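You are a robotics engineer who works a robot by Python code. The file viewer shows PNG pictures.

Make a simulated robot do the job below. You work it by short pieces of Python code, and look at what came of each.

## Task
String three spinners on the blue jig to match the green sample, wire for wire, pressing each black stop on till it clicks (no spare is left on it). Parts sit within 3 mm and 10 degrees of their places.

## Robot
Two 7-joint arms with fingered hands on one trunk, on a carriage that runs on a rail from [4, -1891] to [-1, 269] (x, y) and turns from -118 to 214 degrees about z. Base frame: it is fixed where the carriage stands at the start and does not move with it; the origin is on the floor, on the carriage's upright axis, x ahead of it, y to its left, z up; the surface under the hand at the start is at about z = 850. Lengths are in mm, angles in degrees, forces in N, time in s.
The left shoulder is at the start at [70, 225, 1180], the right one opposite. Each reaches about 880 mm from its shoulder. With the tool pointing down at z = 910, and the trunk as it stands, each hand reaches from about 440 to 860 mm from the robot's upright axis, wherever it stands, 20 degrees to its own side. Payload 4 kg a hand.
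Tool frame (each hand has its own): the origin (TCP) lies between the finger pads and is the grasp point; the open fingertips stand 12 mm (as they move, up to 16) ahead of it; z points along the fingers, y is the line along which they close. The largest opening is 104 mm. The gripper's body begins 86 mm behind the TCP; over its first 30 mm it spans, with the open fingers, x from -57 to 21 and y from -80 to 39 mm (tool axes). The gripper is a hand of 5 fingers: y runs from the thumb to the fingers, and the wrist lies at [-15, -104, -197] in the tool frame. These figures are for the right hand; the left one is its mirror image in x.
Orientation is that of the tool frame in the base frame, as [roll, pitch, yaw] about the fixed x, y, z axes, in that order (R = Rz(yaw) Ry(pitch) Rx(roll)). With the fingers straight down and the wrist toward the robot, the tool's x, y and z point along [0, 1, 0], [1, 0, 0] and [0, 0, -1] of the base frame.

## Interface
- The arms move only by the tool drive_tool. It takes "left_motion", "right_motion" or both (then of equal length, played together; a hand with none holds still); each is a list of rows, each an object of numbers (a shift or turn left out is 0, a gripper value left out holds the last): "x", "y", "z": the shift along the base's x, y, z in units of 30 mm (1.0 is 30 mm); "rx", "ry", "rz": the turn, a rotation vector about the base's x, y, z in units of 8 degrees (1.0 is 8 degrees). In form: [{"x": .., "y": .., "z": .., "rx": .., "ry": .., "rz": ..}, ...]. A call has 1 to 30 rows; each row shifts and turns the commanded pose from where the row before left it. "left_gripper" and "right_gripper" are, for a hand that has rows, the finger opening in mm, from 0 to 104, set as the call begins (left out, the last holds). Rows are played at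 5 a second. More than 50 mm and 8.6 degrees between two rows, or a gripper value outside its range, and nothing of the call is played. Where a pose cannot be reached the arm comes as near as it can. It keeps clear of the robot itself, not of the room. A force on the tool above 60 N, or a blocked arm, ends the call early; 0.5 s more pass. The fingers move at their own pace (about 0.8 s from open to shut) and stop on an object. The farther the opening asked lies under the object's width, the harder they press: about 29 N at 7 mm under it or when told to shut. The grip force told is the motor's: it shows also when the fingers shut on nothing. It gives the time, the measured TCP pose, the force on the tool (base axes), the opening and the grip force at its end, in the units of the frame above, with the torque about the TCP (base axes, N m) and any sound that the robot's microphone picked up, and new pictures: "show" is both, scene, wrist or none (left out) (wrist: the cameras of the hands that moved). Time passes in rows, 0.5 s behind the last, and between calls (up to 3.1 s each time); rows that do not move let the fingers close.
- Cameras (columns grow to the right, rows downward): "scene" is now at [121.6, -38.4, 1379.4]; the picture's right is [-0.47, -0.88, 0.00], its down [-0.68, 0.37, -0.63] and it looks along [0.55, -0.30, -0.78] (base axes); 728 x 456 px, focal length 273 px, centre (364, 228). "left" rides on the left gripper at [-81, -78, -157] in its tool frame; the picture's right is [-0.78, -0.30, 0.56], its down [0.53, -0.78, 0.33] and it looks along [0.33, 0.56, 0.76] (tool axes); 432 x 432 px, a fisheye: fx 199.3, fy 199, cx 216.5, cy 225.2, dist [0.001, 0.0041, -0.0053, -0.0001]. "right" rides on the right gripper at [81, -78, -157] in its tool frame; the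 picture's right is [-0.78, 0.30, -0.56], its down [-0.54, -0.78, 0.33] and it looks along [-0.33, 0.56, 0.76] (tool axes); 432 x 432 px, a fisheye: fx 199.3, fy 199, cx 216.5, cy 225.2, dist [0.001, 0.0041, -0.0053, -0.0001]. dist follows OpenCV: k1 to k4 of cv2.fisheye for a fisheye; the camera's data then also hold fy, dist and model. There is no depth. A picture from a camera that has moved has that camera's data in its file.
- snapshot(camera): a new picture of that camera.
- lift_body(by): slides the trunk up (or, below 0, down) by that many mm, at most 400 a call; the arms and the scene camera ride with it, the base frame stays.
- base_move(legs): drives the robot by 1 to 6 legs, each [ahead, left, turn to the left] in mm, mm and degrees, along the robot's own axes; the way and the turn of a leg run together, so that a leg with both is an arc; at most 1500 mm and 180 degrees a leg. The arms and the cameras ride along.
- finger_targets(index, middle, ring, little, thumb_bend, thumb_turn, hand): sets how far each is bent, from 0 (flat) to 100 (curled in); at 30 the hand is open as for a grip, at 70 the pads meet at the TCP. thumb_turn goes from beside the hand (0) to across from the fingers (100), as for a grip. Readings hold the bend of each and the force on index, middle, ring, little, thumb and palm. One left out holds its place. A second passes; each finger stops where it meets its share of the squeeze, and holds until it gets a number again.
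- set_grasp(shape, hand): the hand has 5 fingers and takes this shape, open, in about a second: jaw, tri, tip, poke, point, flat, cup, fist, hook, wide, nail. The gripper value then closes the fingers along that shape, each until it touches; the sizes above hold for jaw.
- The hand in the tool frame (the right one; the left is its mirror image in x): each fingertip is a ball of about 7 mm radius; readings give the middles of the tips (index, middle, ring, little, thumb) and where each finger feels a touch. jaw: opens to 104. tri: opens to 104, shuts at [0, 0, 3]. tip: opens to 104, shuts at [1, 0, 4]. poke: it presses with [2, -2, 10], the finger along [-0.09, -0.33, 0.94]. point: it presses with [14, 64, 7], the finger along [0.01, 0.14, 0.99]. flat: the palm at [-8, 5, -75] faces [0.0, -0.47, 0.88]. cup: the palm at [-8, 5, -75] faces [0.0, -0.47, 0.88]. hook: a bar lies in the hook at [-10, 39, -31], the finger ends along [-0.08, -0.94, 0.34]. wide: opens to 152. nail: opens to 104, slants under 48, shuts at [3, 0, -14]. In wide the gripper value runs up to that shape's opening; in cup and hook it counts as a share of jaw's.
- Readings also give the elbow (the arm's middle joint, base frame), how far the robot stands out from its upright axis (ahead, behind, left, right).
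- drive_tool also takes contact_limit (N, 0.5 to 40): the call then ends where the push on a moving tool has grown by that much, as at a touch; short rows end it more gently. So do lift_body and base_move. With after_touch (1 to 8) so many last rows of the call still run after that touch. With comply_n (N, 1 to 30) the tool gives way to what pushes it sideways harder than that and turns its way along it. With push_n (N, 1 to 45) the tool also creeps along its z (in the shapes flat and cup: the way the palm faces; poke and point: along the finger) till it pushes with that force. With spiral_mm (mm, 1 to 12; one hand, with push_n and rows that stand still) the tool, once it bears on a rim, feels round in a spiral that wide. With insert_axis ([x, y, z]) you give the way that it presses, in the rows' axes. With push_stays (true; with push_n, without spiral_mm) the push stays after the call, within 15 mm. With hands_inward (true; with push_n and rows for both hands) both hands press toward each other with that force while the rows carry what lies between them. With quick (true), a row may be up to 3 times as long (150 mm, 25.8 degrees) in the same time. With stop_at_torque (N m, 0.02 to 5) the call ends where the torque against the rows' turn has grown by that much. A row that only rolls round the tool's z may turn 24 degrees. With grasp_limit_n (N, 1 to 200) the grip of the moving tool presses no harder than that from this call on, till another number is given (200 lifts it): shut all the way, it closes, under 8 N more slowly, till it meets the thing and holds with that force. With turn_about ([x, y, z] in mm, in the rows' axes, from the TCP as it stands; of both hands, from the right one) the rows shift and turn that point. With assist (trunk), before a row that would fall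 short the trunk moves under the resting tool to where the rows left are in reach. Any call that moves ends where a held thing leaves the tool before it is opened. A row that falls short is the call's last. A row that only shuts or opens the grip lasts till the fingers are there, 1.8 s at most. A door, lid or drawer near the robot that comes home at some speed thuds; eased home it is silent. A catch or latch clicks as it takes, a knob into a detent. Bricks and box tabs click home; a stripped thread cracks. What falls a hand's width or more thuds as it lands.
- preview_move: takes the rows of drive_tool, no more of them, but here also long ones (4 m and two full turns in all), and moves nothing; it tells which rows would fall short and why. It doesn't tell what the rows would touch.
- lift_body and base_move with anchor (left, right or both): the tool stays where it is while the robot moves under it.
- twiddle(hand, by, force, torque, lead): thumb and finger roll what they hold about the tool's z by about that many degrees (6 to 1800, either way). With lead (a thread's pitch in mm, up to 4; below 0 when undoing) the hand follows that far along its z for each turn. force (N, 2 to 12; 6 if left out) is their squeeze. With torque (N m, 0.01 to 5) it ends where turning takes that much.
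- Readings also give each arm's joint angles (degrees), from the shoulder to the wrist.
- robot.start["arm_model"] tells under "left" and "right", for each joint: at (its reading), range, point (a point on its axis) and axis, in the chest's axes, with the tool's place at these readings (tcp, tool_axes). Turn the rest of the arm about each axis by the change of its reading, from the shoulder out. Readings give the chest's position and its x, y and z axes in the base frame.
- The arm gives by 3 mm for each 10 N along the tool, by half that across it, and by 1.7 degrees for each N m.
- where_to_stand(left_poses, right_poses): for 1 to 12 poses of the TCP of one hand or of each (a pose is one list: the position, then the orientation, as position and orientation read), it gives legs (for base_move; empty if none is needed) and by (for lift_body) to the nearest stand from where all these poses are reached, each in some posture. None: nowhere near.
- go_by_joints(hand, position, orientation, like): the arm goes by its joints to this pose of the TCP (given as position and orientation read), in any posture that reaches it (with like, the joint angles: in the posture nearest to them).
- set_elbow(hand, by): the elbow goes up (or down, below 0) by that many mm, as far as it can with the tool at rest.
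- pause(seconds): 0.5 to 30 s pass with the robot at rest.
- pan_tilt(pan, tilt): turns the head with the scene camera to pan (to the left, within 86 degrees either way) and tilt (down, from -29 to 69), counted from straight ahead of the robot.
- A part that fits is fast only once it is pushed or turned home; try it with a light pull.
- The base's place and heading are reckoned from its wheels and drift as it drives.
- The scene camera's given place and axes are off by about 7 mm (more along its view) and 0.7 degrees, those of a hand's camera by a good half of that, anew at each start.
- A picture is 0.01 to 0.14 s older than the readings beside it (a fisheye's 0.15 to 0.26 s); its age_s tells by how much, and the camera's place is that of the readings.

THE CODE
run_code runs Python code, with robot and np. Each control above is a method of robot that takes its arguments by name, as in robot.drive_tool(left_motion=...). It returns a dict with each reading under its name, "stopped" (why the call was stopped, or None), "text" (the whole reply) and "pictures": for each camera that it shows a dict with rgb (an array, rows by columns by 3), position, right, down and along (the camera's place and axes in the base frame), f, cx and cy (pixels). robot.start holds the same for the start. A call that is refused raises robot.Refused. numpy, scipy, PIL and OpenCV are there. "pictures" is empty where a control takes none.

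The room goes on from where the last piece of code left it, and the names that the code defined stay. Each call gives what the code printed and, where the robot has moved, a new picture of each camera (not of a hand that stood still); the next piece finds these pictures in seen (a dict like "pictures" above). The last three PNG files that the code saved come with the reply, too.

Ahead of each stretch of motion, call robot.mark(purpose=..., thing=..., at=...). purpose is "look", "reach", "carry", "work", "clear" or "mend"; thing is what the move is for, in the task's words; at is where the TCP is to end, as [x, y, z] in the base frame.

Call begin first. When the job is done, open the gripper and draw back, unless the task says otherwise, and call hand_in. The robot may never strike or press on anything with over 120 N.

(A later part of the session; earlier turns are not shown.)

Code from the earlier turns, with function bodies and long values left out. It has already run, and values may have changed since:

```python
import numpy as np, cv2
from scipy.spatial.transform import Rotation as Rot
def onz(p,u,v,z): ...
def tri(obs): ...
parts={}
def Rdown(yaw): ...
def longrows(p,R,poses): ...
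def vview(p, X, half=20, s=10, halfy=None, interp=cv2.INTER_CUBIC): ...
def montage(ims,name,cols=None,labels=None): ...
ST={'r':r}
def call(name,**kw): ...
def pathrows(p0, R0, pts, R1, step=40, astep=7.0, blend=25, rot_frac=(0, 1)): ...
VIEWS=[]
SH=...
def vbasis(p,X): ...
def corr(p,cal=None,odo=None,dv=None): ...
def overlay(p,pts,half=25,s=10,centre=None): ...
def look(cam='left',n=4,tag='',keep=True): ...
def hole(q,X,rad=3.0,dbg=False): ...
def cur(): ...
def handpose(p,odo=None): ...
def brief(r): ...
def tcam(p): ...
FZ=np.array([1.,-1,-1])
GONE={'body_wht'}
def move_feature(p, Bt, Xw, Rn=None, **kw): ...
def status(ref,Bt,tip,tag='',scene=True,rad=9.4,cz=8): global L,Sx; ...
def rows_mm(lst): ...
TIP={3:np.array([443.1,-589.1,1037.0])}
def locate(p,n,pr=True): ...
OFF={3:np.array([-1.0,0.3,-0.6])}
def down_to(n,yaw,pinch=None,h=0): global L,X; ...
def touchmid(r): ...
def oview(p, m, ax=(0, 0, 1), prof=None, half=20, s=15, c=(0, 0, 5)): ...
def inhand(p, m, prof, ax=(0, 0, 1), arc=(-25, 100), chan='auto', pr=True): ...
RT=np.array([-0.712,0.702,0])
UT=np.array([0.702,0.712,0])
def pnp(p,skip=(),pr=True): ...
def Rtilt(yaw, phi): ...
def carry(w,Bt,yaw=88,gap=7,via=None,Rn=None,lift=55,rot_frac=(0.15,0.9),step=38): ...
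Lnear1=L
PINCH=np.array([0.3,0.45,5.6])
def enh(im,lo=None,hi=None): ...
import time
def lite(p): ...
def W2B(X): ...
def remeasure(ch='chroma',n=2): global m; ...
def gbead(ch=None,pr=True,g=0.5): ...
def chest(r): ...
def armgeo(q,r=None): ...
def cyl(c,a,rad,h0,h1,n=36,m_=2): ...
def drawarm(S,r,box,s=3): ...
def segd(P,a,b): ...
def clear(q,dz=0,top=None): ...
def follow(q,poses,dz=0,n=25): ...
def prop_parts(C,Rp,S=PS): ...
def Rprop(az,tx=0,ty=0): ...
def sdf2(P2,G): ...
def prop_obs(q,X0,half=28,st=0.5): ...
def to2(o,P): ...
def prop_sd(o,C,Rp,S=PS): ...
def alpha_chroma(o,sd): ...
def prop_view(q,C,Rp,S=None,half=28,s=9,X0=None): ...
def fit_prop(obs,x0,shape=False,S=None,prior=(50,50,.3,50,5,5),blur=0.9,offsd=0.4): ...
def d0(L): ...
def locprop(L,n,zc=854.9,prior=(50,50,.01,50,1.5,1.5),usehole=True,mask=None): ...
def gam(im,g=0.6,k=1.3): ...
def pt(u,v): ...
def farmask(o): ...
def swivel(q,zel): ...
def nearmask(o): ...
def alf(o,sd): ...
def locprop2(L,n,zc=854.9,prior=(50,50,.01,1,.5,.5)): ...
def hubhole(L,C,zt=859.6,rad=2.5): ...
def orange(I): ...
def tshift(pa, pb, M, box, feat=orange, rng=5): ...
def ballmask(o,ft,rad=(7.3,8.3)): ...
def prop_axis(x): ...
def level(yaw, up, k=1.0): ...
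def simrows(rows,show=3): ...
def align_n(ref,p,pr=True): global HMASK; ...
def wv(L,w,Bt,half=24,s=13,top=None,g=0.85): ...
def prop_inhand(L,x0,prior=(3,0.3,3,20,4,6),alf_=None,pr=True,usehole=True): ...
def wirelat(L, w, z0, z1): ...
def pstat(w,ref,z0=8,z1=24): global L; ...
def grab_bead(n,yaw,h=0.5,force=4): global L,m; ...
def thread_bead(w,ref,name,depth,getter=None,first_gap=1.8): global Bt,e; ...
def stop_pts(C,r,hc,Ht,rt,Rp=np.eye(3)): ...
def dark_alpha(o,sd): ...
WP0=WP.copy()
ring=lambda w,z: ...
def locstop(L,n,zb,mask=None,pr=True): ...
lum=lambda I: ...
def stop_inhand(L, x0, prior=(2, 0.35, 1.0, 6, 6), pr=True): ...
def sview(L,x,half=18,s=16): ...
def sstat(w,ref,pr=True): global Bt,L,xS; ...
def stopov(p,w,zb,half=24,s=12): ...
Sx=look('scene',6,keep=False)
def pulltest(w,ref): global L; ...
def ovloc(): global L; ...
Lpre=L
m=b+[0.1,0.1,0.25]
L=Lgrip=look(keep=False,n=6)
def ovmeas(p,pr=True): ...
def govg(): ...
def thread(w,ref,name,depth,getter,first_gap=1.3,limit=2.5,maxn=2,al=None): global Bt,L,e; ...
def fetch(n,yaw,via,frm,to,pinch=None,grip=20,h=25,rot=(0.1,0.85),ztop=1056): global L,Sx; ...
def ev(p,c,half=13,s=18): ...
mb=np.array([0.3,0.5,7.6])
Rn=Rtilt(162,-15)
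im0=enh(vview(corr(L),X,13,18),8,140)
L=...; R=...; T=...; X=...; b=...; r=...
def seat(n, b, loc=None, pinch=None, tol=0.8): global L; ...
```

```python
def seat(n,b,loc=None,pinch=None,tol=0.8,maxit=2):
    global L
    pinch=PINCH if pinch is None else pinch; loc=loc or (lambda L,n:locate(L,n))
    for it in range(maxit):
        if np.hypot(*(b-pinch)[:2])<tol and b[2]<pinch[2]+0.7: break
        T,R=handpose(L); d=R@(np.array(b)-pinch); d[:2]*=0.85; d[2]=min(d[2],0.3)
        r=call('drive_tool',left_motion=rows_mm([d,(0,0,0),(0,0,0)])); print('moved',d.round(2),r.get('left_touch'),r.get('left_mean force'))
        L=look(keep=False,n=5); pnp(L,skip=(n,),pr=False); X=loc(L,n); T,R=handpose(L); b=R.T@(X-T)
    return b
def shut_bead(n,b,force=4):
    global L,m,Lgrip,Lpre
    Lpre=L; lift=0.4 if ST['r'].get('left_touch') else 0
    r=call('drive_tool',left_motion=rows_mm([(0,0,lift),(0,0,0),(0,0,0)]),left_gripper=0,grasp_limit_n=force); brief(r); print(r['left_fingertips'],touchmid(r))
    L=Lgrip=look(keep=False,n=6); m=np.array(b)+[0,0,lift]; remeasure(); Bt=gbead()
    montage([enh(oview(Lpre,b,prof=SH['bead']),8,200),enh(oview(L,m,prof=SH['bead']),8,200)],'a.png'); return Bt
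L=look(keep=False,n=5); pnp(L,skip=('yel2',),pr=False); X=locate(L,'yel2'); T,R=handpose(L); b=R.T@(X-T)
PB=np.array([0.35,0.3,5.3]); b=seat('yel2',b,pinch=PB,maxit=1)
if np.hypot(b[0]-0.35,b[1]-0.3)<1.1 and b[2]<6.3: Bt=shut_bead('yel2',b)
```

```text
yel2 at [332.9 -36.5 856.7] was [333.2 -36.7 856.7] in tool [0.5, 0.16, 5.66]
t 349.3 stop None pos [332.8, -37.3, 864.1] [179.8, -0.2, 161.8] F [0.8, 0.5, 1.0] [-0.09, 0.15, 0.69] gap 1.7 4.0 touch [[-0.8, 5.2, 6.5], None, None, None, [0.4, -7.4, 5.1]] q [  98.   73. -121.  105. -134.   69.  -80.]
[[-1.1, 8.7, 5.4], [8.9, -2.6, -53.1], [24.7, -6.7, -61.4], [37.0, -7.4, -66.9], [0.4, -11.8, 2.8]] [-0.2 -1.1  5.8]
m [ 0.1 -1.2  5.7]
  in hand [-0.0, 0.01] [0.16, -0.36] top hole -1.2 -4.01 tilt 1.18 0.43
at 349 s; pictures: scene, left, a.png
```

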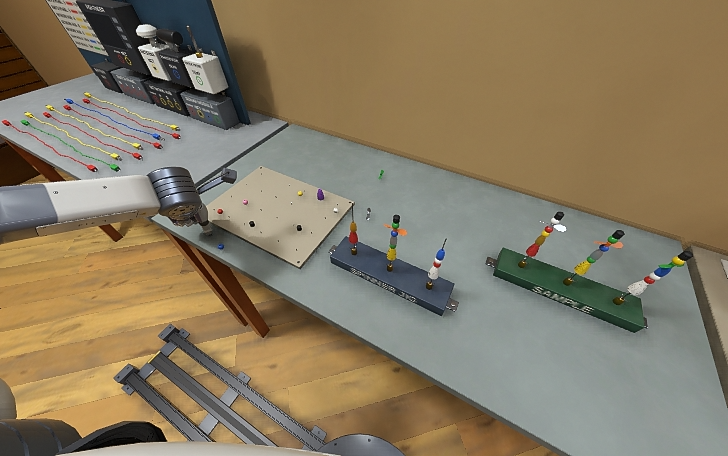

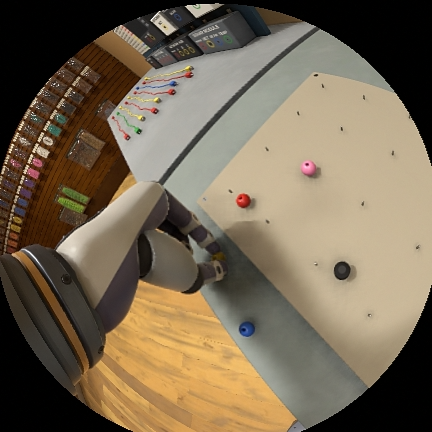

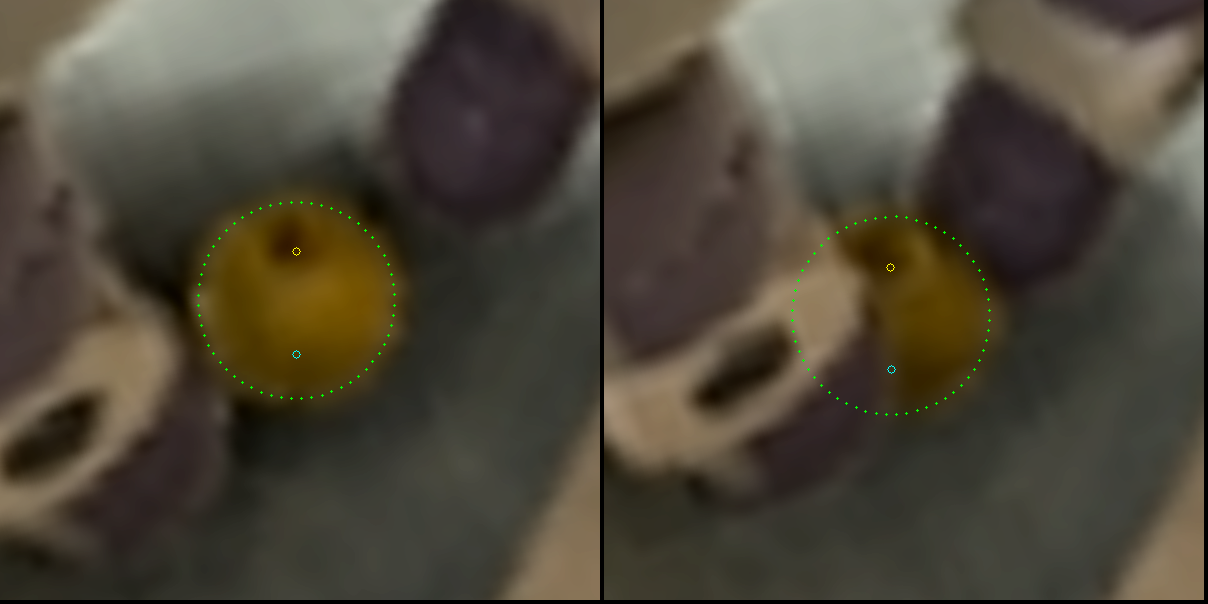

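```python
GONE.add('yel2'); Lg2=L; Bt=m+[0,0,6.4]
robot.mark(purpose='carry',thing='yellow bead to wire 1',at=[441.5,-409.5,1056])
r=carry(1,Bt,88,gap=7,via=[(400,-250,1075),(435,-370,1090)],lift=55,step=36); print(r['left_fingertips'],r['left_finger forces'])
L=look(keep=False,n=6); Bt=gbead(); e=status(Lnear1,Bt,TIP[1],scene=False); print('wire lat',wirelat(L,1,14,40)[0])
montage([oview(Lg2,m,prof=SH['bead']),oview(L,m,prof=SH['bead'])],'a.png')
```

```text
t 353.4 stop None pos [443.1, -411.1, 1057.2] [-179.7, -0.2, 88.0] F [1.0, -0.5, -0.6] [0.0, 0.24, -0.56] gap 1.5 4.1 touch [[-1.5, 5.0, 6.5], None, None, None, [0.0, -6.3, 4.9]] q [ 114.   43. -103.  121. -106.   65. -117.]
[[-1.1, 8.7, 5.4], [8.9, -3.4, -53.5], [25.5, -6.4, -62.2], [36.4, -6.8, -68.5], [0.4, -11.8, 2.8]] [4.9, 0.2, 0.1, 0.0, 4.9, 0.1]
  in hand [0.02, -0.21] [0.14, 0.22] top hole 0.2 -3.41 tilt -0.22 0.02
align 17240 cc 0.78 [-0.13 -1.32  1.56  0.03 -0.08  0.  ] sd [0.06 0.1  0.07 0.01 0.01 0.01]
hole-tip (world) [-0.42, -1.49, 9.03] eul [-179.8   -0.2   88.1]
wire lat -0.2135411528908862
at 353 s; pictures: scene, left, b.png, a.png
```

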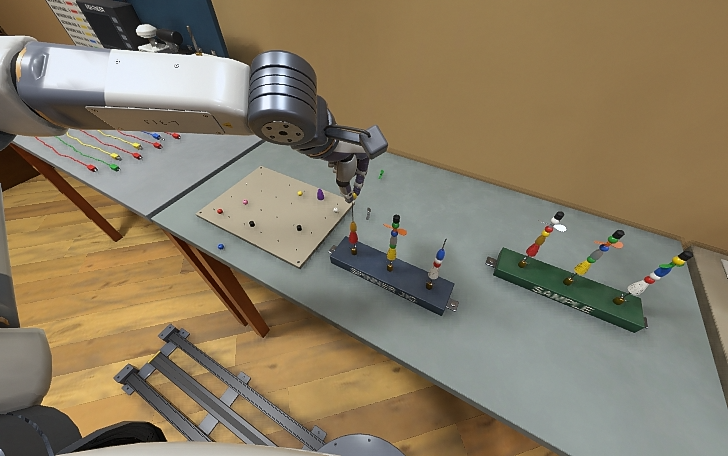

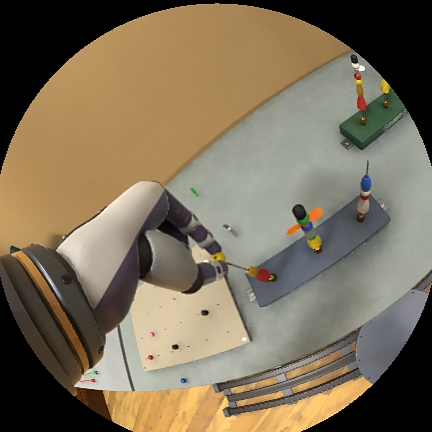

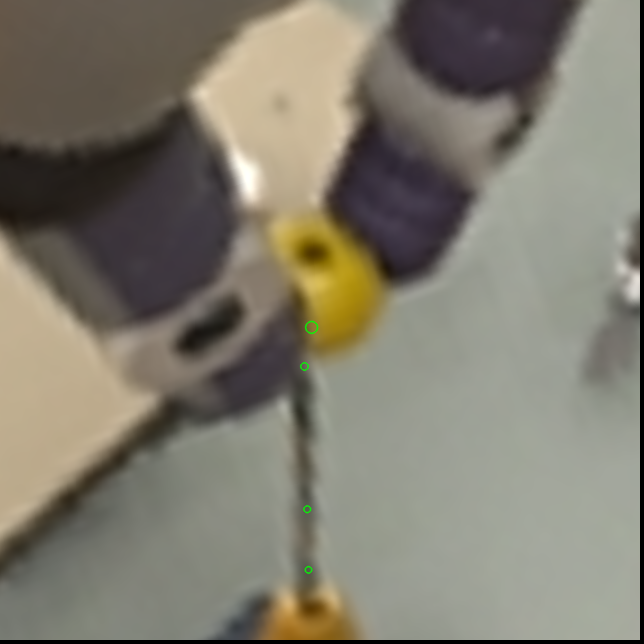

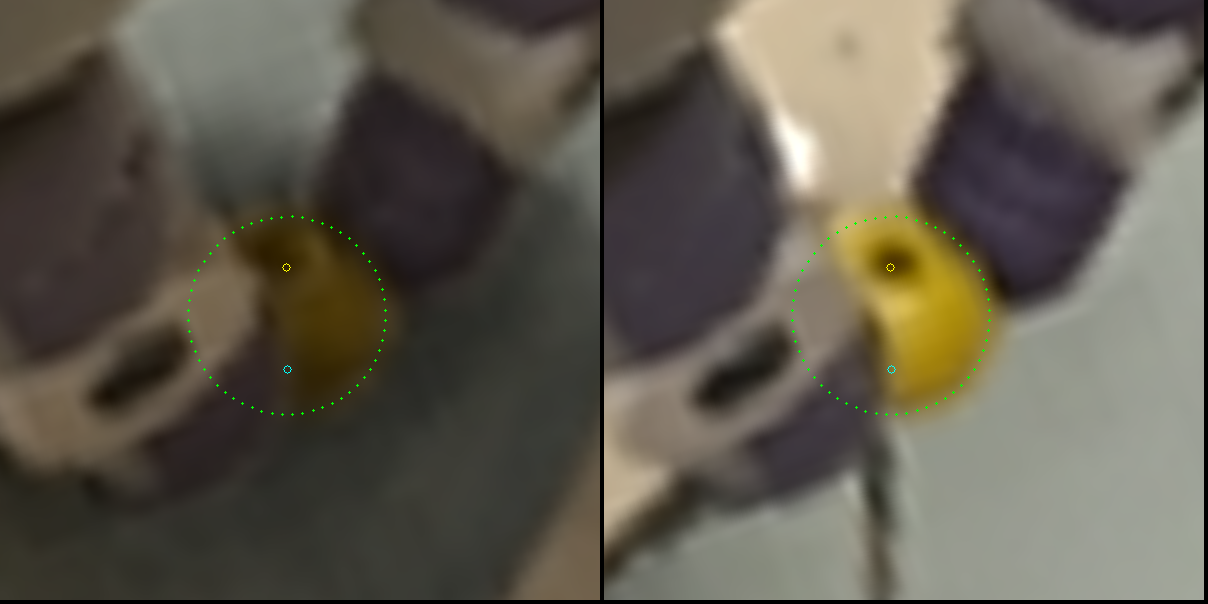

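```python
m=m+0.4*np.array([0.52,0.5,1.0])
e2=thread(1,Lnear1,'yellow bead',27,gbead)
```

```text
in hand [0.03, -0.18] [0.16, 0.25] top hole 0.2 -3.41 tilt -0.2 0.04
shift [0.22, 1.34, -7.33]
t 354.5 stop None pos [442.2, -409.4, 1050.3] [-179.7, -0.2, 88.0] F [-0.3, -0.7, 0.7] [0.57, 0.04, -0.13] gap 1.5 4.1 touch [[-1.2, 5.7, 5.7], None, None, None, [-0.5, -5.8, 4.7]] q [ 113.   43. -103.  122. -107.   64. -117.]
  in hand [0.04, -0.19] [0.17, 0.27] top hole 0.2 -3.41 tilt -0.19 0.05
hole-tip [-0.4, 0.79, 1.15]
  in hand [0.04, -0.2] [0.22, 0.19] top hole 0.2 -3.41 tilt -0.17 0.01
hole-tip [0.62, -0.23, 0.17]
t 357.9 stop None pos [443.2, -410.1, 1018.8] [-179.7, -0.2, 88.0] F [-0.1, 0.8, -0.1] None gap 2.4 3.9 touch [[-0.9, 3.7, 5.7], None, None, None, [-0.4, -6.4, 4.7]] q [ 110.   43. -105.  122. -112.   63. -115.]
align 15855 cc 0.75 [ 0.47 -2.03  2.62  0.05 -0.08 -0.01] sd [0.06 0.11 0.08 0.01 0.01 0.01]
hole-tip (world) [1.04, -0.07, -27.45] eul [-179.8   -0.3   88.2]
at 358 s; pictures: scene, left, b.png
```

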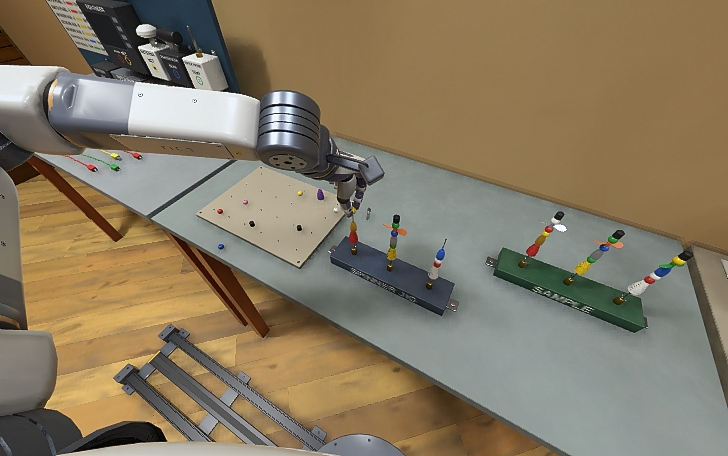

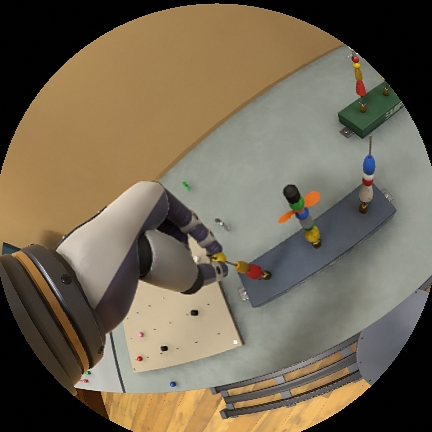

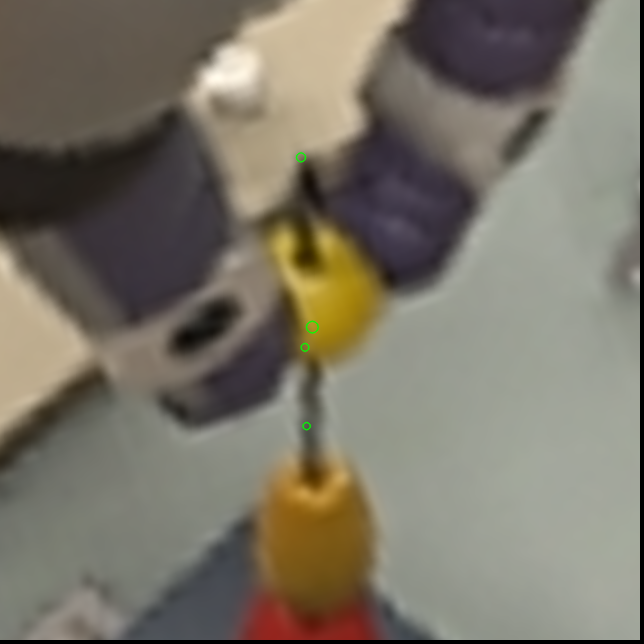

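```python
r=fetch('red2',112,[(430,-250,1062)],'yellow bead','red bead')
X=locate(L,'red2'); im0=overlay(L,[(X,6.65)],30,8); im1=overlay(Sx,[(TIP[1],0.5)],60,5,centre=(441,-420,985))
def down_bead(n,yaw,X):
    global L
    assert np.linalg.norm(X-parts[n])<2.0,'moved'
    parts[n]=(X+parts[n])/2
    robot.mark(purpose='reach',thing={'blu':'blue','grn':'green','yel':'yellow','red':'red','wht':'white'}[n[:3]]+' bead',at=list(W2B(parts[n]+[0,0,5.5])))
    b=down_to(n,yaw,PB,0.3); X=locate(L,n); T,R=handpose(L); assert np.linalg.norm(X-parts[n])<2.0,'moved'
    return seat(n,R.T@((X+parts[n])/2-T),pinch=PB)
b=down_bead('red2',112,X); print(b)
montage([im0,im1,oview(L,b,prof=SH['bead'])],'b.png')
if np.hypot(b[0]-0.35,b[1]-0.3)<1.1 and b[2]<6.3: Bt=shut_bead('red2',b)
```

```text
t 363.0 stop None pos [390.5, -26.0, 901.6] [-179.9, 0.4, 111.9] F [0.5, 0.2, 0.4] [0.03, 0.03, -0.19] gap 20.6 0.1 touch None q [  98.   75. -114.   92. -105.   40. -152.]
pnp {'yel1': 0.23, 'pink': 0.32, 'blu2': 0.15, 'stop2': 0.17} pins [0.39 0.49 0.46 0.18 0.35 0.19 0.24 0.35 0.33 0.55 0.18 0.19 0.16 0.54
 0.16] dv [-0.65 -0.85 -0.27 -0.    0.05 -0.04] sd [0.14 0.11 0.23]
red2 at [390.4 -23.2 868.6] was [390.5 -23.2 868.6] in tool [1.57, 0.55, 31.19]
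shift [-0.16, 1.02, -25.6]
t 364.7 stop None pos [391.2, -23.3, 875.4] [179.7, -0.2, 111.7] F [0.3, 0.7, -0.5] [0.2, 0.43, 0.02] gap 20.6 0.1 touch None q [  95.   74. -115.   91. -108.   36. -149.]
pnp {'yel1': 0.23, 'pink': 0.43, 'blu2': 0.14, 'stop2': 0.19} pins [0.65 0.12 0.33 0.13 0.09 0.15 0.15 0.07 0.11 0.15 0.15 0.31 0.3  0.21] dv [-0.77 -0.66  0.09 -0.    0.06 -0.06] sd [0.12 0.09 0.21]
part in tool (map) [-0.08, -0.55, 5.84]
red2 at [390.5 -23.1 868.6] was [390.5 -23.2 868.6] in tool [-0.0, -0.5, 5.84]
moved [-0.5 -0.6 -0.6] None [-0.09, -0.08, 0.4]
red2 at [390.7 -23.  868.6] was [390.5 -23.2 868.6] in tool [0.36, 0.85, 6.08]
moved [ 0.4  0.2 -0.8] [None, None, None, None, [-2.9, -20.7, 11.7]] [-0.03, 0.47, 0.89]
red2 at [390.5 -23.1 868.6] was [390.5 -23.2 868.6] in tool [1.16, -0.44, 5.35]
[ 1.2 -0.4  5.4]
t 367.5 stop None pos [391.7, -24.7, 875.1] [179.6, -0.2, 111.9] F [0.5, -0.1, 0.6] [-0.08, 0.19, 1.48] gap 4.0 3.9 touch [[-0.4, 4.7, 5.2], None, None, None, [-1.3, -6.6, 4.7]] q [  95.   74. -115.   91. -109.   36. -149.]
[[-0.9, 9.4, 4.0], [8.0, -2.8, -51.9], [24.7, -6.7, -59.8], [36.5, -8.8, -64.7], [0.4, -11.7, 3.9]] [-0.9 -0.9  5. ]
m [1.3 0.1 5.8]
  in hand [0.0, -0.0] [0.42, 0.55] top hole -2.8 -4.04 tilt 1.2 0.92
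at 367 s; pictures: scene, left, b.png, a.png
```

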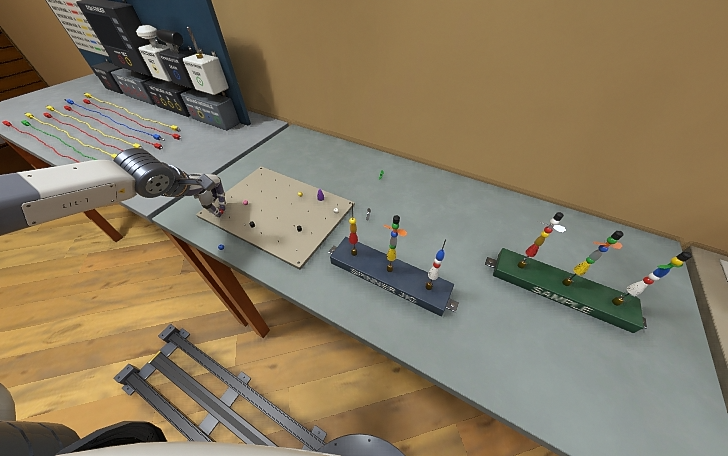

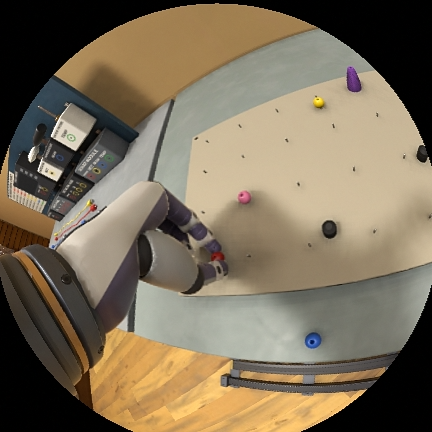

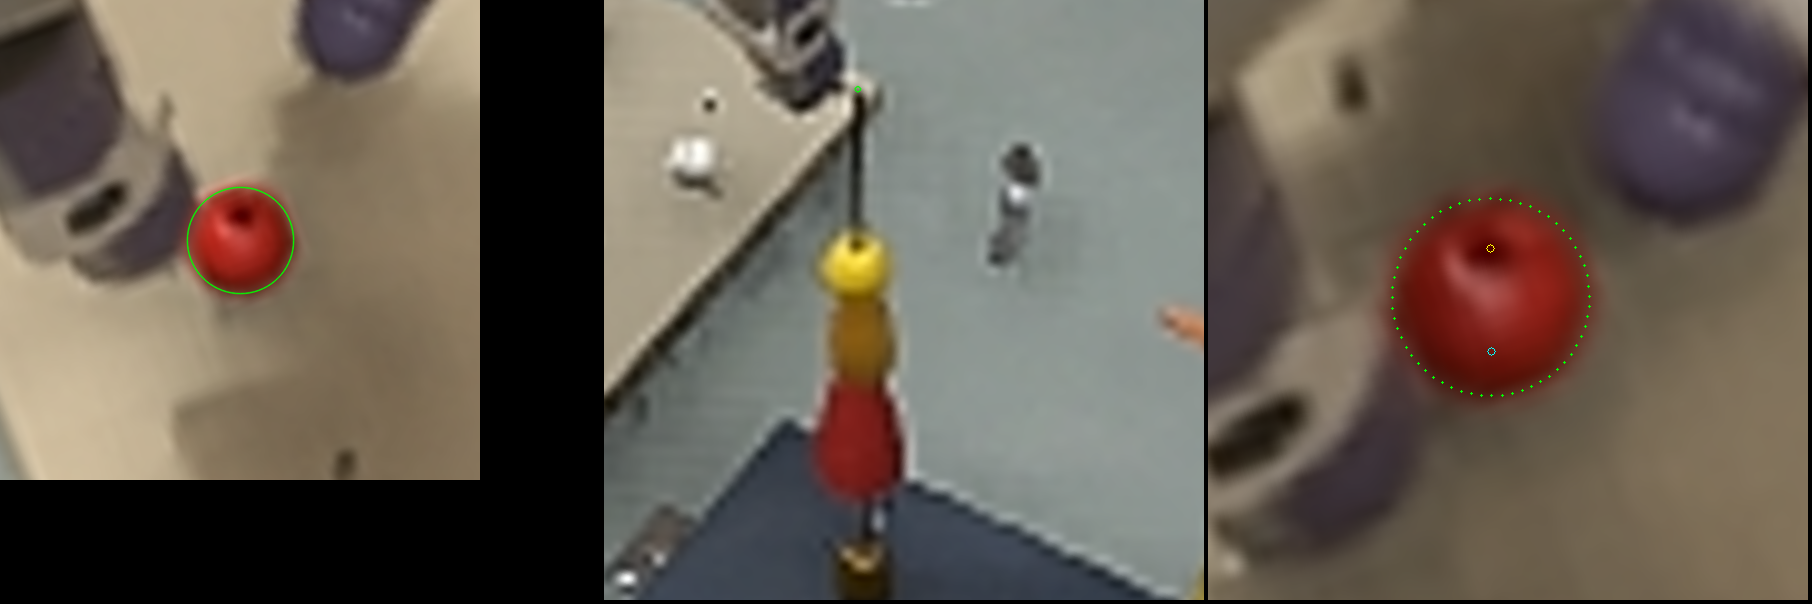

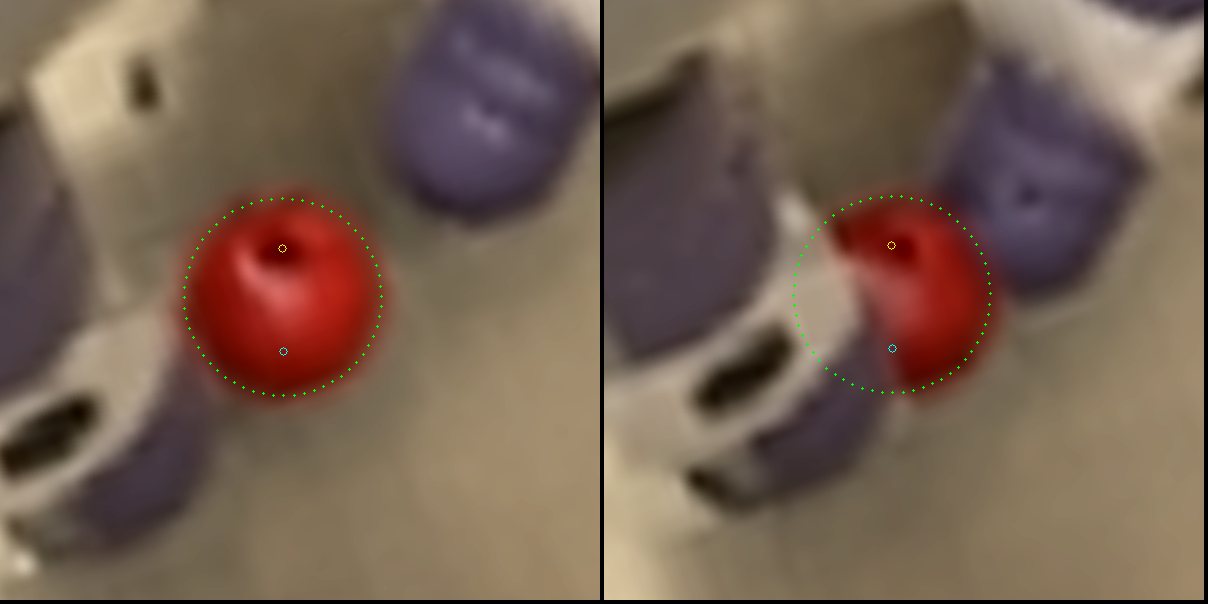

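```python
GONE.add('red2'); Lg2=L
def gbead(ch=None,pr=True,g=0.35):
    s1=inhand(L,m,SH['bead'],chan='chroma',pr=False); s2=inhand(L,m,SH['bead'],chan='auto',pr=False,arc=(-15,80)); s=(s1+s2)/2 if ch is None else s1 if ch=='chroma' else s2
    q=tcam(L); a,r_,d,D=vbasis(q,m*FZ); h=hole(q,(m-[0,0,5.5])*FZ+s[0]*r_+s[1]*d,rad=1.6); hl=(h['X']-m*FZ)@r_; hd=(h['X']-m*FZ)@d
    tl=np.clip(s[0]-hl-0.1,-1.2,1.2); td=np.clip(s[1]-(hd+3.4),-1.2,1.2)
    if pr: print('  in hand',s1.round(2).tolist(),s2.round(2).tolist(),'top hole',hl.round(2),hd.round(2),'tilt',tl.round(2),td.round(2))
    return m+[0,0,6.4]+(s[0]+g*tl)*RT-(s[1]+0.5*g*td)/0.81*UT
Bt=gbead(); OFF[1]=np.array([0.9,0.2,-0.8])
robot.mark(purpose='carry',thing='red bead to wire 1',at=[441.5,-409.5,1056])
r=carry(1,Bt,88,gap=7,via=[(420,-250,1075),(438,-370,1090)],lift=55,step=38); print(r['left_fingertips'],r['left_finger forces'])
L=look(keep=False,n=6); Bt=gbead(); e=status(Lnear1,Bt,TIP[1],scene=False); print('wire lat',wirelat(L,1,14,32)[0])
montage([oview(Lg2,m,prof=SH['bead']),oview(L,m,prof=SH['bead'])],'a.png')
if r['left_finger forces'][0]>2 and np.linalg.norm(Bt-m-[0,0,6.4])<1.5: e2=thread(1,Lnear1,'red bead',26,gbead)
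```

```text
in hand [0.0, -0.0] [0.42, 0.55] top hole 0.51 -2.87 tilt -0.4 -0.26
t 371.4 stop None pos [442.0, -411.1, 1055.5] [-180.0, 0.3, 88.1] F [0.2, 0.4, -0.8] [-0.25, 0.03, -0.29] gap 3.6 4.8 touch [[-1.7, 6.7, 5.4], None, None, None, [-1.1, -5.5, 4.7]] q [ 113.   44. -102.  122. -106.   64. -117.]
[[-0.9, 9.4, 4.0], [8.1, -3.1, -55.0], [24.4, -6.5, -62.5], [36.5, -6.9, -66.9], [0.4, -11.7, 3.9]] [4.5, 0.0, 0.0, 0.0, 4.6, 0.0]
  in hand [0.15, 0.39] [0.49, 0.59] top hole 0.22 -3.05 tilt -0.0 0.14
align 17133 cc 0.82 [-0.78 -1.9   2.14 -0.05 -0.02 -0.01] sd [0.06 0.1  0.07 0.01 0.01 0.01]
hole-tip (world) [-0.58, -0.35, 6.44] eul [-180.     0.3   88.2]
wire lat -0.36741887507464754
  in hand [0.14, 0.41] [0.49, 0.59] top hole 0.22 -3.14 tilt -0.0 0.24
shift [0.6, 0.37, -5.14]
t 372.4 stop None pos [442.7, -408.9, 1049.3] [180.0, 0.3, 88.0] F [1.4, -0.1, -1.1] [0.03, 0.4, -0.18] gap 3.6 4.4 touch [[-1.0, 5.3, 5.0], None, None, None, [-0.6, -5.9, 5.1]] q [ 112.   44. -103.  122. -107.   64. -117.]
  in hand [0.13, 0.42] [0.48, 0.6] top hole 0.31 -3.03 tilt -0.1 0.14
hole-tip [0.77, -0.15, 1.0]
t 375.2 stop None pos [442.2, -409.7, 1022.7] [179.9, 0.1, 88.1] F [-0.6, 0.1, 0.7] None gap 3.6 4.1 touch [[-1.6, 4.4, 4.9], None, None, None, [-0.8, -5.3, 5.5]] q [ 110.   44. -105.  123. -112.   62. -114.]
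align 15812 cc 0.68 [ 0.27 -2.16  2.08  0.12 -0.   -0.06] sd [0.07 0.13 0.09 0.02 0.01 0.01]
hole-tip (world) [0.48, -0.18, -25.2] eul [-180.     0.2   88.2]
at 375 s; pictures: scene, left, a.png, b.png
```

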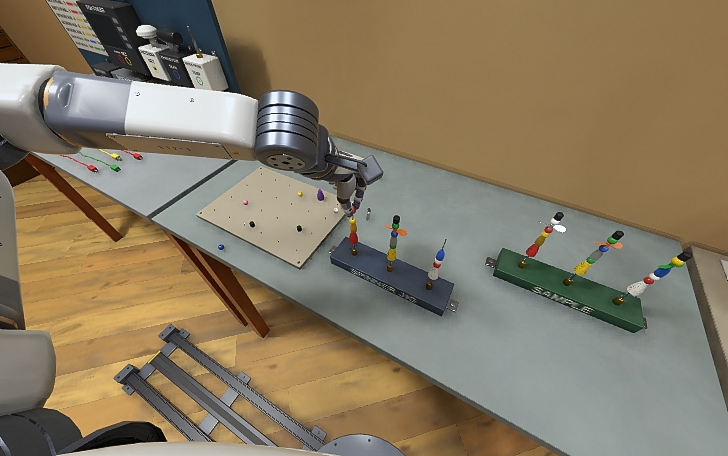

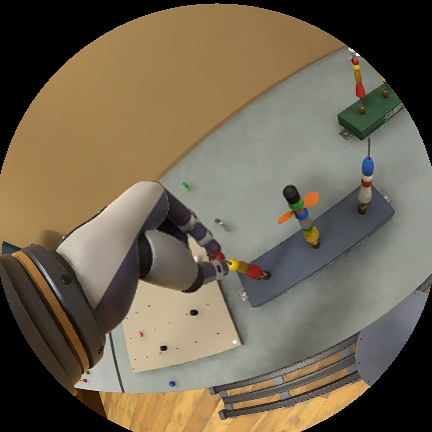

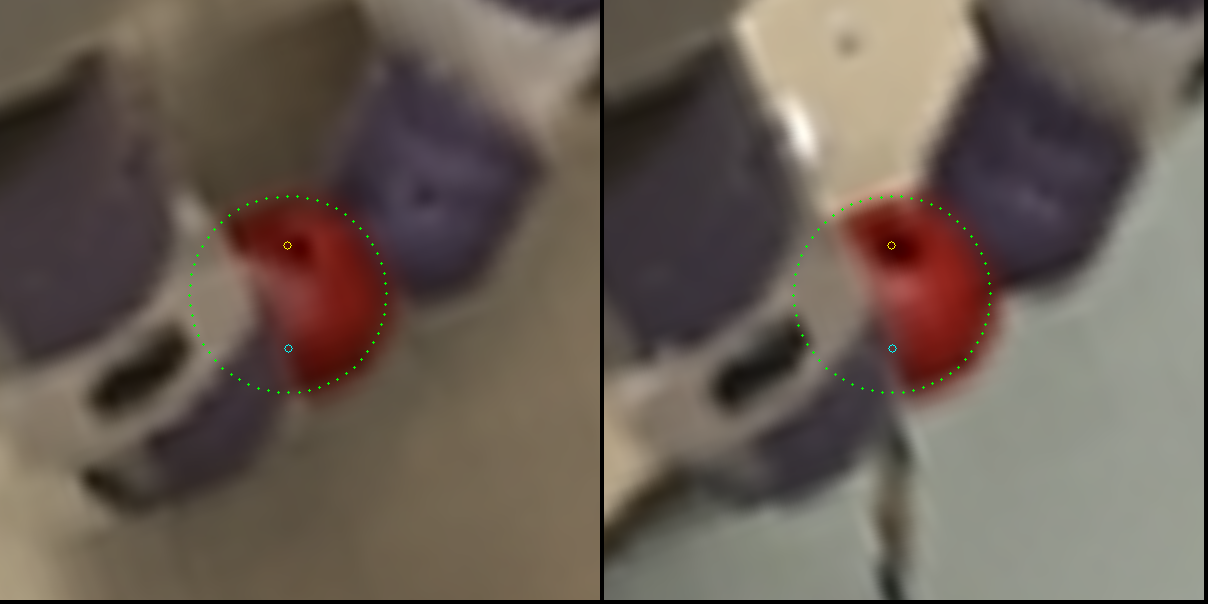

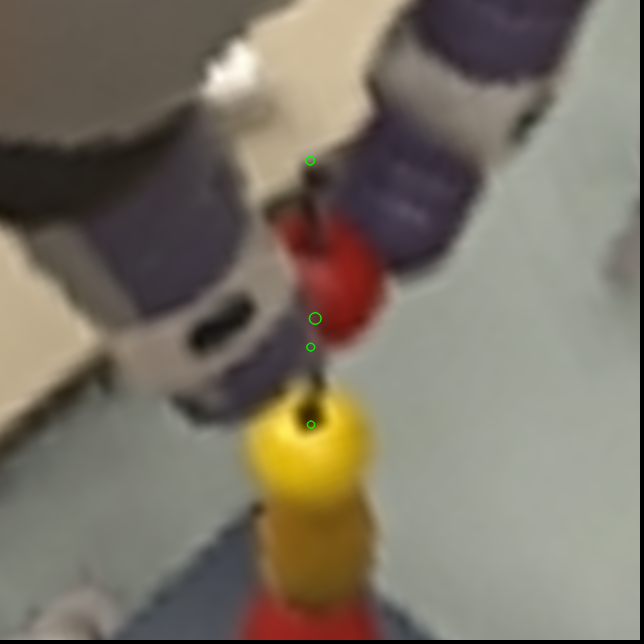

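```python
V={ (p['tag'],p['cam']):p for p in VIEWS}
ob=[]
for k in ('hov_grn1','at_grn1','hov_red1','at_red1'):
    q=corr(V[(k,'left')]); h=hole(q,np.array([591,-366.5,859.6]),rad=4); ob.append((q,*h['uv'])); print(k,onz(q,*h['uv'],859.6).round(1))
print(tri(ob)); parts['prop_sil']=np.r_[np.mean([onz(*o,859.6) for o in ob],0)[:2],854.9]
montage([prop_view(o[0],parts['prop_sil'],Rprop(24),s=7) for o in ob],'a.png')
WP=np.r_[WP0,ring(2,1013),[[*TIP[2][:2],1043]]]
def fake(by,hd,dz=0): 
    Rb=Rot.from_euler('z',hd,degrees=True).as_matrix(); return {'chest position':[1.5,by,1179.5+dz],'chest axes':Rb.T.tolist()}
def clear2(q):
    c=clear(q); p,R,pts,ax=armgeo(q); c['elb']=round(np.linalg.norm(WP-pts[3],axis=1).min()-68); c['upper']=round(segd(WP,pts[1],pts[3]).min()-55); c['fore2']=round(segd(WP,pts[3],pts[4]).min()-50); return c
real=ST['r']; qn=real['left_joint angles']
for st in [(-662.4,19.8,0),(-500,-30,0),(-400,-30,0),(-450,-15,0),(-330,-35,0)]:
    ST['r']=fake(*st)
    for n,yw in(('prop_sil',200),('prop_grn',192)):
        X=parts[n]; q_,er=follow(qn,[((442,-409,1085),Rdown(88)),((X[0],X[1],1000),Rdown(yw)),((X[0],X[1],843),Rdown(yw))]); c=clear2(q_)
        print(st,n,round(er,1),q_.round(),{k:c[k] for k in('wrist','fore','fore2','elb','upper','elbow')})
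ST['r']=real
```

```text
hov_grn1 [ 588.7 -365.8  859.6]
at_grn1 [ 588.4 -367.3  859.6]
hov_red1 [ 588.9 -366.2  859.6]
at_red1 [ 588.9 -366.2  859.6]
(array([ 588.7, -366.4,  859.7]), [0.5, 0.9, 0.2, 0.2])
(-662.4, 19.8, 0) prop_sil 0.0 [  85.   -6. -116.   39.  -99.   97.  -44.] {'wrist': 100, 'fore': 26, 'fore2': 31, 'elb': 95, 'upper': 108, 'elbow': [324.0, -367.0, 1141.0]}
(-662.4, 19.8, 0) prop_grn 99.2 [  80.  -17. -115.    3. -104.   79.  -72.] {'wrist': 151, 'fore': 28, 'fore2': 20, 'elb': 75, 'upper': 88, 'elbow': [326.0, -433.0, 1117.0]}
(-500, -30, 0) prop_sil 0.0 [ 101.   52. -131.   95.  -86.   95.   -1.] {'wrist': 110, 'fore': 112, 'fore2': 143, 'elb': 191, 'upper': 170, 'elbow': [493.0, -224.0, 1209.0]}
(-500, -30, 0) prop_grn 0.0 [  86.   44. -115.   50.  -99.   96.  -41.] {'wrist': 263, 'fore': 166, 'fore2': 139, 'elb': 123, 'upper': 117, 'elbow': [508.0, -275.0, 1155.0]}
(-400, -30, 0) prop_sil 0.0 [  95.   39. -122.   86.  -81.   98.    3.] {'wrist': 110, 'fore': 113, 'fore2': 151, 'elb': 199, 'upper': 193, 'elbow': [513.0, -204.0, 1192.0]}
(-400, -30, 0) prop_grn 0.0 [  85.   29. -116.   38.  -93.   98.  -39.] {'wrist': 264, 'fore': 171, 'fore2': 146, 'elb': 130, 'upper': 136, 'elbow': [513.0, -260.0, 1146.0]}
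(-450, -15, 0) prop_sil 0.0 [  92.   23. -119.   75.  -84.  100.   -5.] {'wrist': 109, 'fore': 101, 'fore2': 124, 'elb': 171, 'upper': 180, 'elbow': [466.0, -219.0, 1179.0]}
(-450, -15, 0) prop_grn 14.2 [  79.    1. -115.    3.  -97.   95.  -60.] {'wrist': 249, 'fore': 92, 'fore2': 42, 'elb': 25, 'upper': 38, 'elbow': [445.0, -347.0, 1105.0]}
(-330, -35, 0) prop_sil 0.0 [  94.   36. -122.   81.  -77.   99.    6.] {'wrist': 110, 'fore': 113, 'fore2': 158, 'elb': 207, 'upper': 207, 'elbow': [528.0, -198.0, 1189.0]}
(-330, -35, 0) prop_grn 0.0 [  85.   28. -117.   34.  -90.  100.  -37.] {'wrist': 264, 'fore': 180, 'fore2': 157, 'elb': 142, 'upper': 151, 'elbow': [521.0, -246.0, 1142.0]}
at 375 s; pictures: a.png
```

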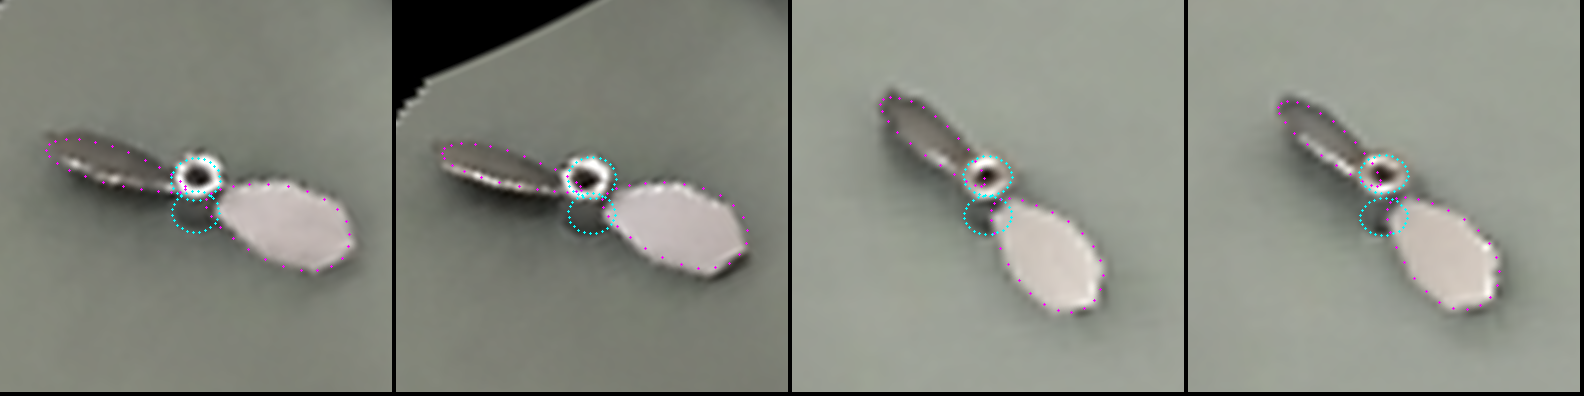

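```python
def trip4(X,yw,w,st,zg=5,wy=88):
    by,hd,dz=st; c=np.array([1.9,-662.4,0]); Rb=Rot.from_euler('z',-(hd-19.8),degrees=True).as_matrix()
    tf=lambda P,R:(c+Rb@(np.array(P,float)-c-[0,by+662.4,dz]),Rb@R)
    X=np.array(X,float); Rg=Rdown(yw); W=TIP[w]; Rm=Rdown((yw+wy)/2); mid=np.r_[(X[:2]+W[:2])/2+[25,0],1075]
    ps=[(W+[0,0,45],Rdown(wy)),(mid,Rm),(X+[5,0,60],Rg),(X+[0,0,zg],Rg),(X+[5,0,60],Rg),(mid,Rm),(W+[0,0,40],Rdown(wy)),(W+[0,0,-28],level(wy,np.array([0,0.12,-1])/1.007))]
    p0,R0=cur()
    return robot.preview_move(left_motion=longrows(p0,R0,[(p0+[0,0,60],R0)]+[tf(*x) for x in ps])).get('left hand would fall short')
t0=time.time()
for st in [(-480,-28,0),(-400,-28,0),(-520,-32,0),(-340,-28,0)]:
    out={}
    for n,w,ys,zg in [('prop_sil',1,(204,215),-12),('prop_grn',3,(185,195,205),-12),('wht1',1,(88,),5),('yel1',3,(88,105),5),('stop1',1,(88,120,150),5),('stop2',1,(88,120,150,175),5)]:
        out[n]=[y for y in ys if not trip4(parts[n],y,w,st,zg)]
    print(st,out,round(time.time()-t0))
```

```text
(-480, -28, 0) {'prop_sil': [], 'prop_grn': [185, 195, 205], 'wht1': [], 'yel1': [88, 105], 'stop1': [], 'stop2': []} 16
(-400, -28, 0) {'prop_sil': [], 'prop_grn': [185, 195, 205], 'wht1': [], 'yel1': [88, 105], 'stop1': [], 'stop2': []} 32
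(-520, -32, 0) {'prop_sil': [], 'prop_grn': [185, 195, 205], 'wht1': [], 'yel1': [88, 105], 'stop1': [], 'stop2': []} 48
(-340, -28, 0) {'prop_sil': [204, 215], 'prop_grn': [185], 'wht1': [88], 'yel1': [88, 105], 'stop1': [150], 'stop2': []} 61
at 375 s; pictures: scene
```

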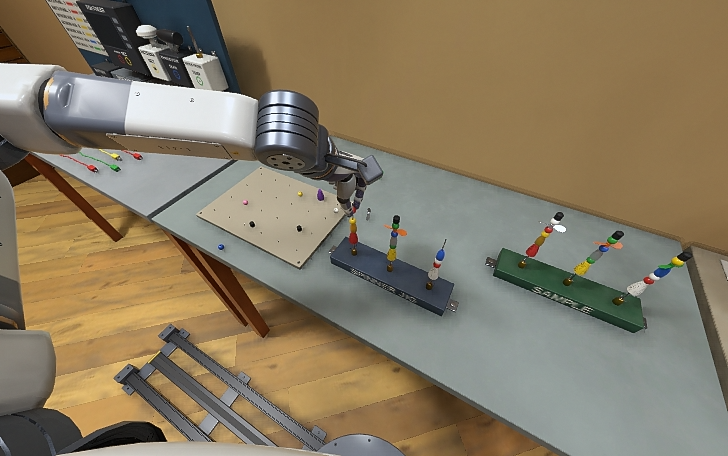

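```python
WP=np.r_[WP0,ring(2,1013),[[*TIP[2][:2],1043]]]
p0,R0=cur(); p1=np.r_[p0[:2],1078]; PN=np.array([-2.2,0.0,-11.5])   # hub middle in the tool frame with the nails on the table
for yw in(190,196,202):
    Rn=Rdown(yw); G=W2B(parts['prop_sil']-Rn@PN); H=G+[0,0,27]
    rows=rows_mm([(0,0,(1078-p0[2])/2)]*2)+pathrows(p1,R0,[(575,-385,1070),H+[0,0,60],H],Rn,30,blend=50,rot_frac=(0.05,0.72))
    s=robot.preview_move(left_motion=rows+rows_mm([(0,0,-27)])).get('left hand would fall short'); print(yw,s,len(rows)); simrows(rows+rows_mm([(0,0,-27)]),100)
```

```text
190 None 25
[ 441. -409. 1050.] [-180.    0.   88.] {'wrist': 195, 'fore': 197, 'flange': 101, 'hand': 33, 'cam': 162} [142.0, -138.0, 1277.0]
[ 586. -368.  843.] [-180.    0. -170.] {'wrist': 80, 'fore': 26, 'flange': 86, 'hand': 92, 'cam': 109} [319.0, -343.0, 1153.0]
min {'wrist': 80, 'fore': 26, 'flange': 86, 'hand': 33, 'cam': 109} [  87.   -3. -116.   49. -102.   94.  -46.]
196 None 26
[ 441. -409. 1050.] [-180.    0.   88.] {'wrist': 195, 'fore': 197, 'flange': 101, 'hand': 33, 'cam': 162} [142.0, -138.0, 1277.0]
[ 586. -368.  843.] [-180.    0. -164.] {'wrist': 90, 'fore': 26, 'flange': 95, 'hand': 92, 'cam': 116} [322.0, -356.0, 1146.0]
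min {'wrist': 90, 'fore': 26, 'flange': 95, 'hand': 33, 'cam': 116} [  86.   -5. -116.   43. -100.   96.  -44.]
202 None 28
[ 441. -409. 1050.] [-180.    0.   88.] {'wrist': 195, 'fore': 197, 'flange': 101, 'hand': 33, 'cam': 162} [142.0, -138.0, 1277.0]
[ 586. -369.  843.] [-180.    0. -158.] {'wrist': 101, 'fore': 25, 'flange': 104, 'hand': 92, 'cam': 124} [324.0, -371.0, 1140.0]
min {'wrist': 101, 'fore': 25, 'flange': 101, 'hand': 33, 'cam': 124} [  85.   -7. -116.   37.  -98.   98.  -43.]
at 375 s; pictures: scene
```

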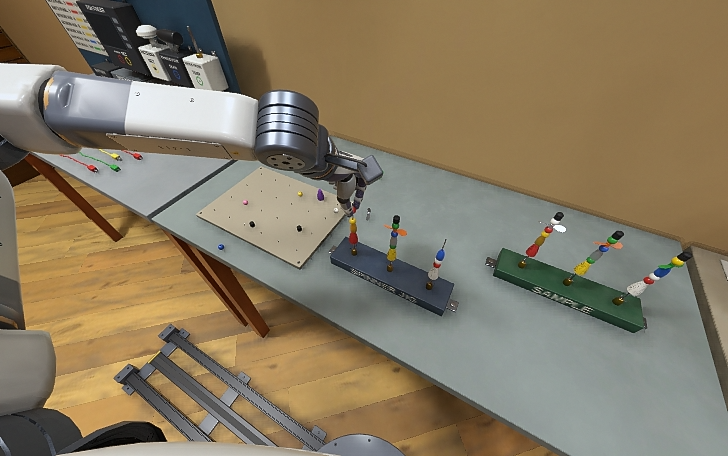

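```python
robot.mark(purpose='clear',thing='red bead',at=list(p1))
up=1078-p0[2]
r=call('drive_tool',left_motion=rows_mm([(0,0,0),(0,0,0)]+[(0,0,up*f) for f in (0.15,0.3,0.35,0.2)]),left_gripper=21); brief(r)
Sx=look('scene',3,keep=False); im1=overlay(Sx,[(TIP[1],0.5)],60,5,centre=(441,-420,985))
Rn=Rdown(202); G=W2B(parts['prop_sil']-Rn@PN); H=G+[0,0,29]
robot.mark(purpose='reach',thing='silver propeller',at=list(H))
r=call('set_grasp',shape='nail',hand='left')
rows=pathrows(p1,R0,[(575,-385,1070),H+[0,0,60],H],Rn,30,blend=50,rot_frac=(0.05,0.72))
r=call('drive_tool',left_motion=rows+rows_mm([(0,0,0)]*3),left_gripper=16); brief(r); print(clear(r['left_joint angles']),r['left_fingertips'])
L=look(tag='hov_ps',n=6); L['dv']=d0(L); pnp(L); X,b=hubhole(L,parts['prop_sil'],rad=4)
montage([gam(prop_view(corr(L),np.r_[X[:2],854.9],Rprop(24),s=11),0.8,1.2),im1],'a.png')
```

```text
t 377.5 stop None pos [442.5, -407.8, 1078.7] [179.9, 0.2, 88.0] F [-0.7, -0.1, -0.4] None gap 21.0 0.0 touch None q [ 116.   44. -101.  120. -102.   66. -119.]
t 384.3 stop None pos [588.0, -368.7, 875.2] [-179.7, -0.5, -158.3] F [-0.7, 0.4, 0.6] [0.17, -0.03, 0.05] gap 15.9 0.1 touch None q [  84.   -5. -104.   40. -108.  104.  -44.]
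{'wrist': 112, 'fore': 39, 'flange': 106, 'hand': 93, 'cam': 127, 'elbow': [322.0, -357.0, 1141.0]} [[-3.1, 14.4, -13.5], [8.9, -4.2, -47.0], [25.3, -5.9, -55.7], [35.5, -8.3, -62.5], [-3.2, -16.2, -15.5]]
pnp {'yel1': 0.3, 'pink': 0.08, 'blu2': 0.73, 'stop2': 0.25} pins [0.07 0.38] dv [ 1.02 -0.83  0.06 -0.01  0.01 -0.01] sd [0.43 0.48 0.39]
hole [ 588.3 -363.8  859.6] in tool [0.18, 4.93, 14.06] 0.27
at 384 s; pictures: scene, left, a.png
```

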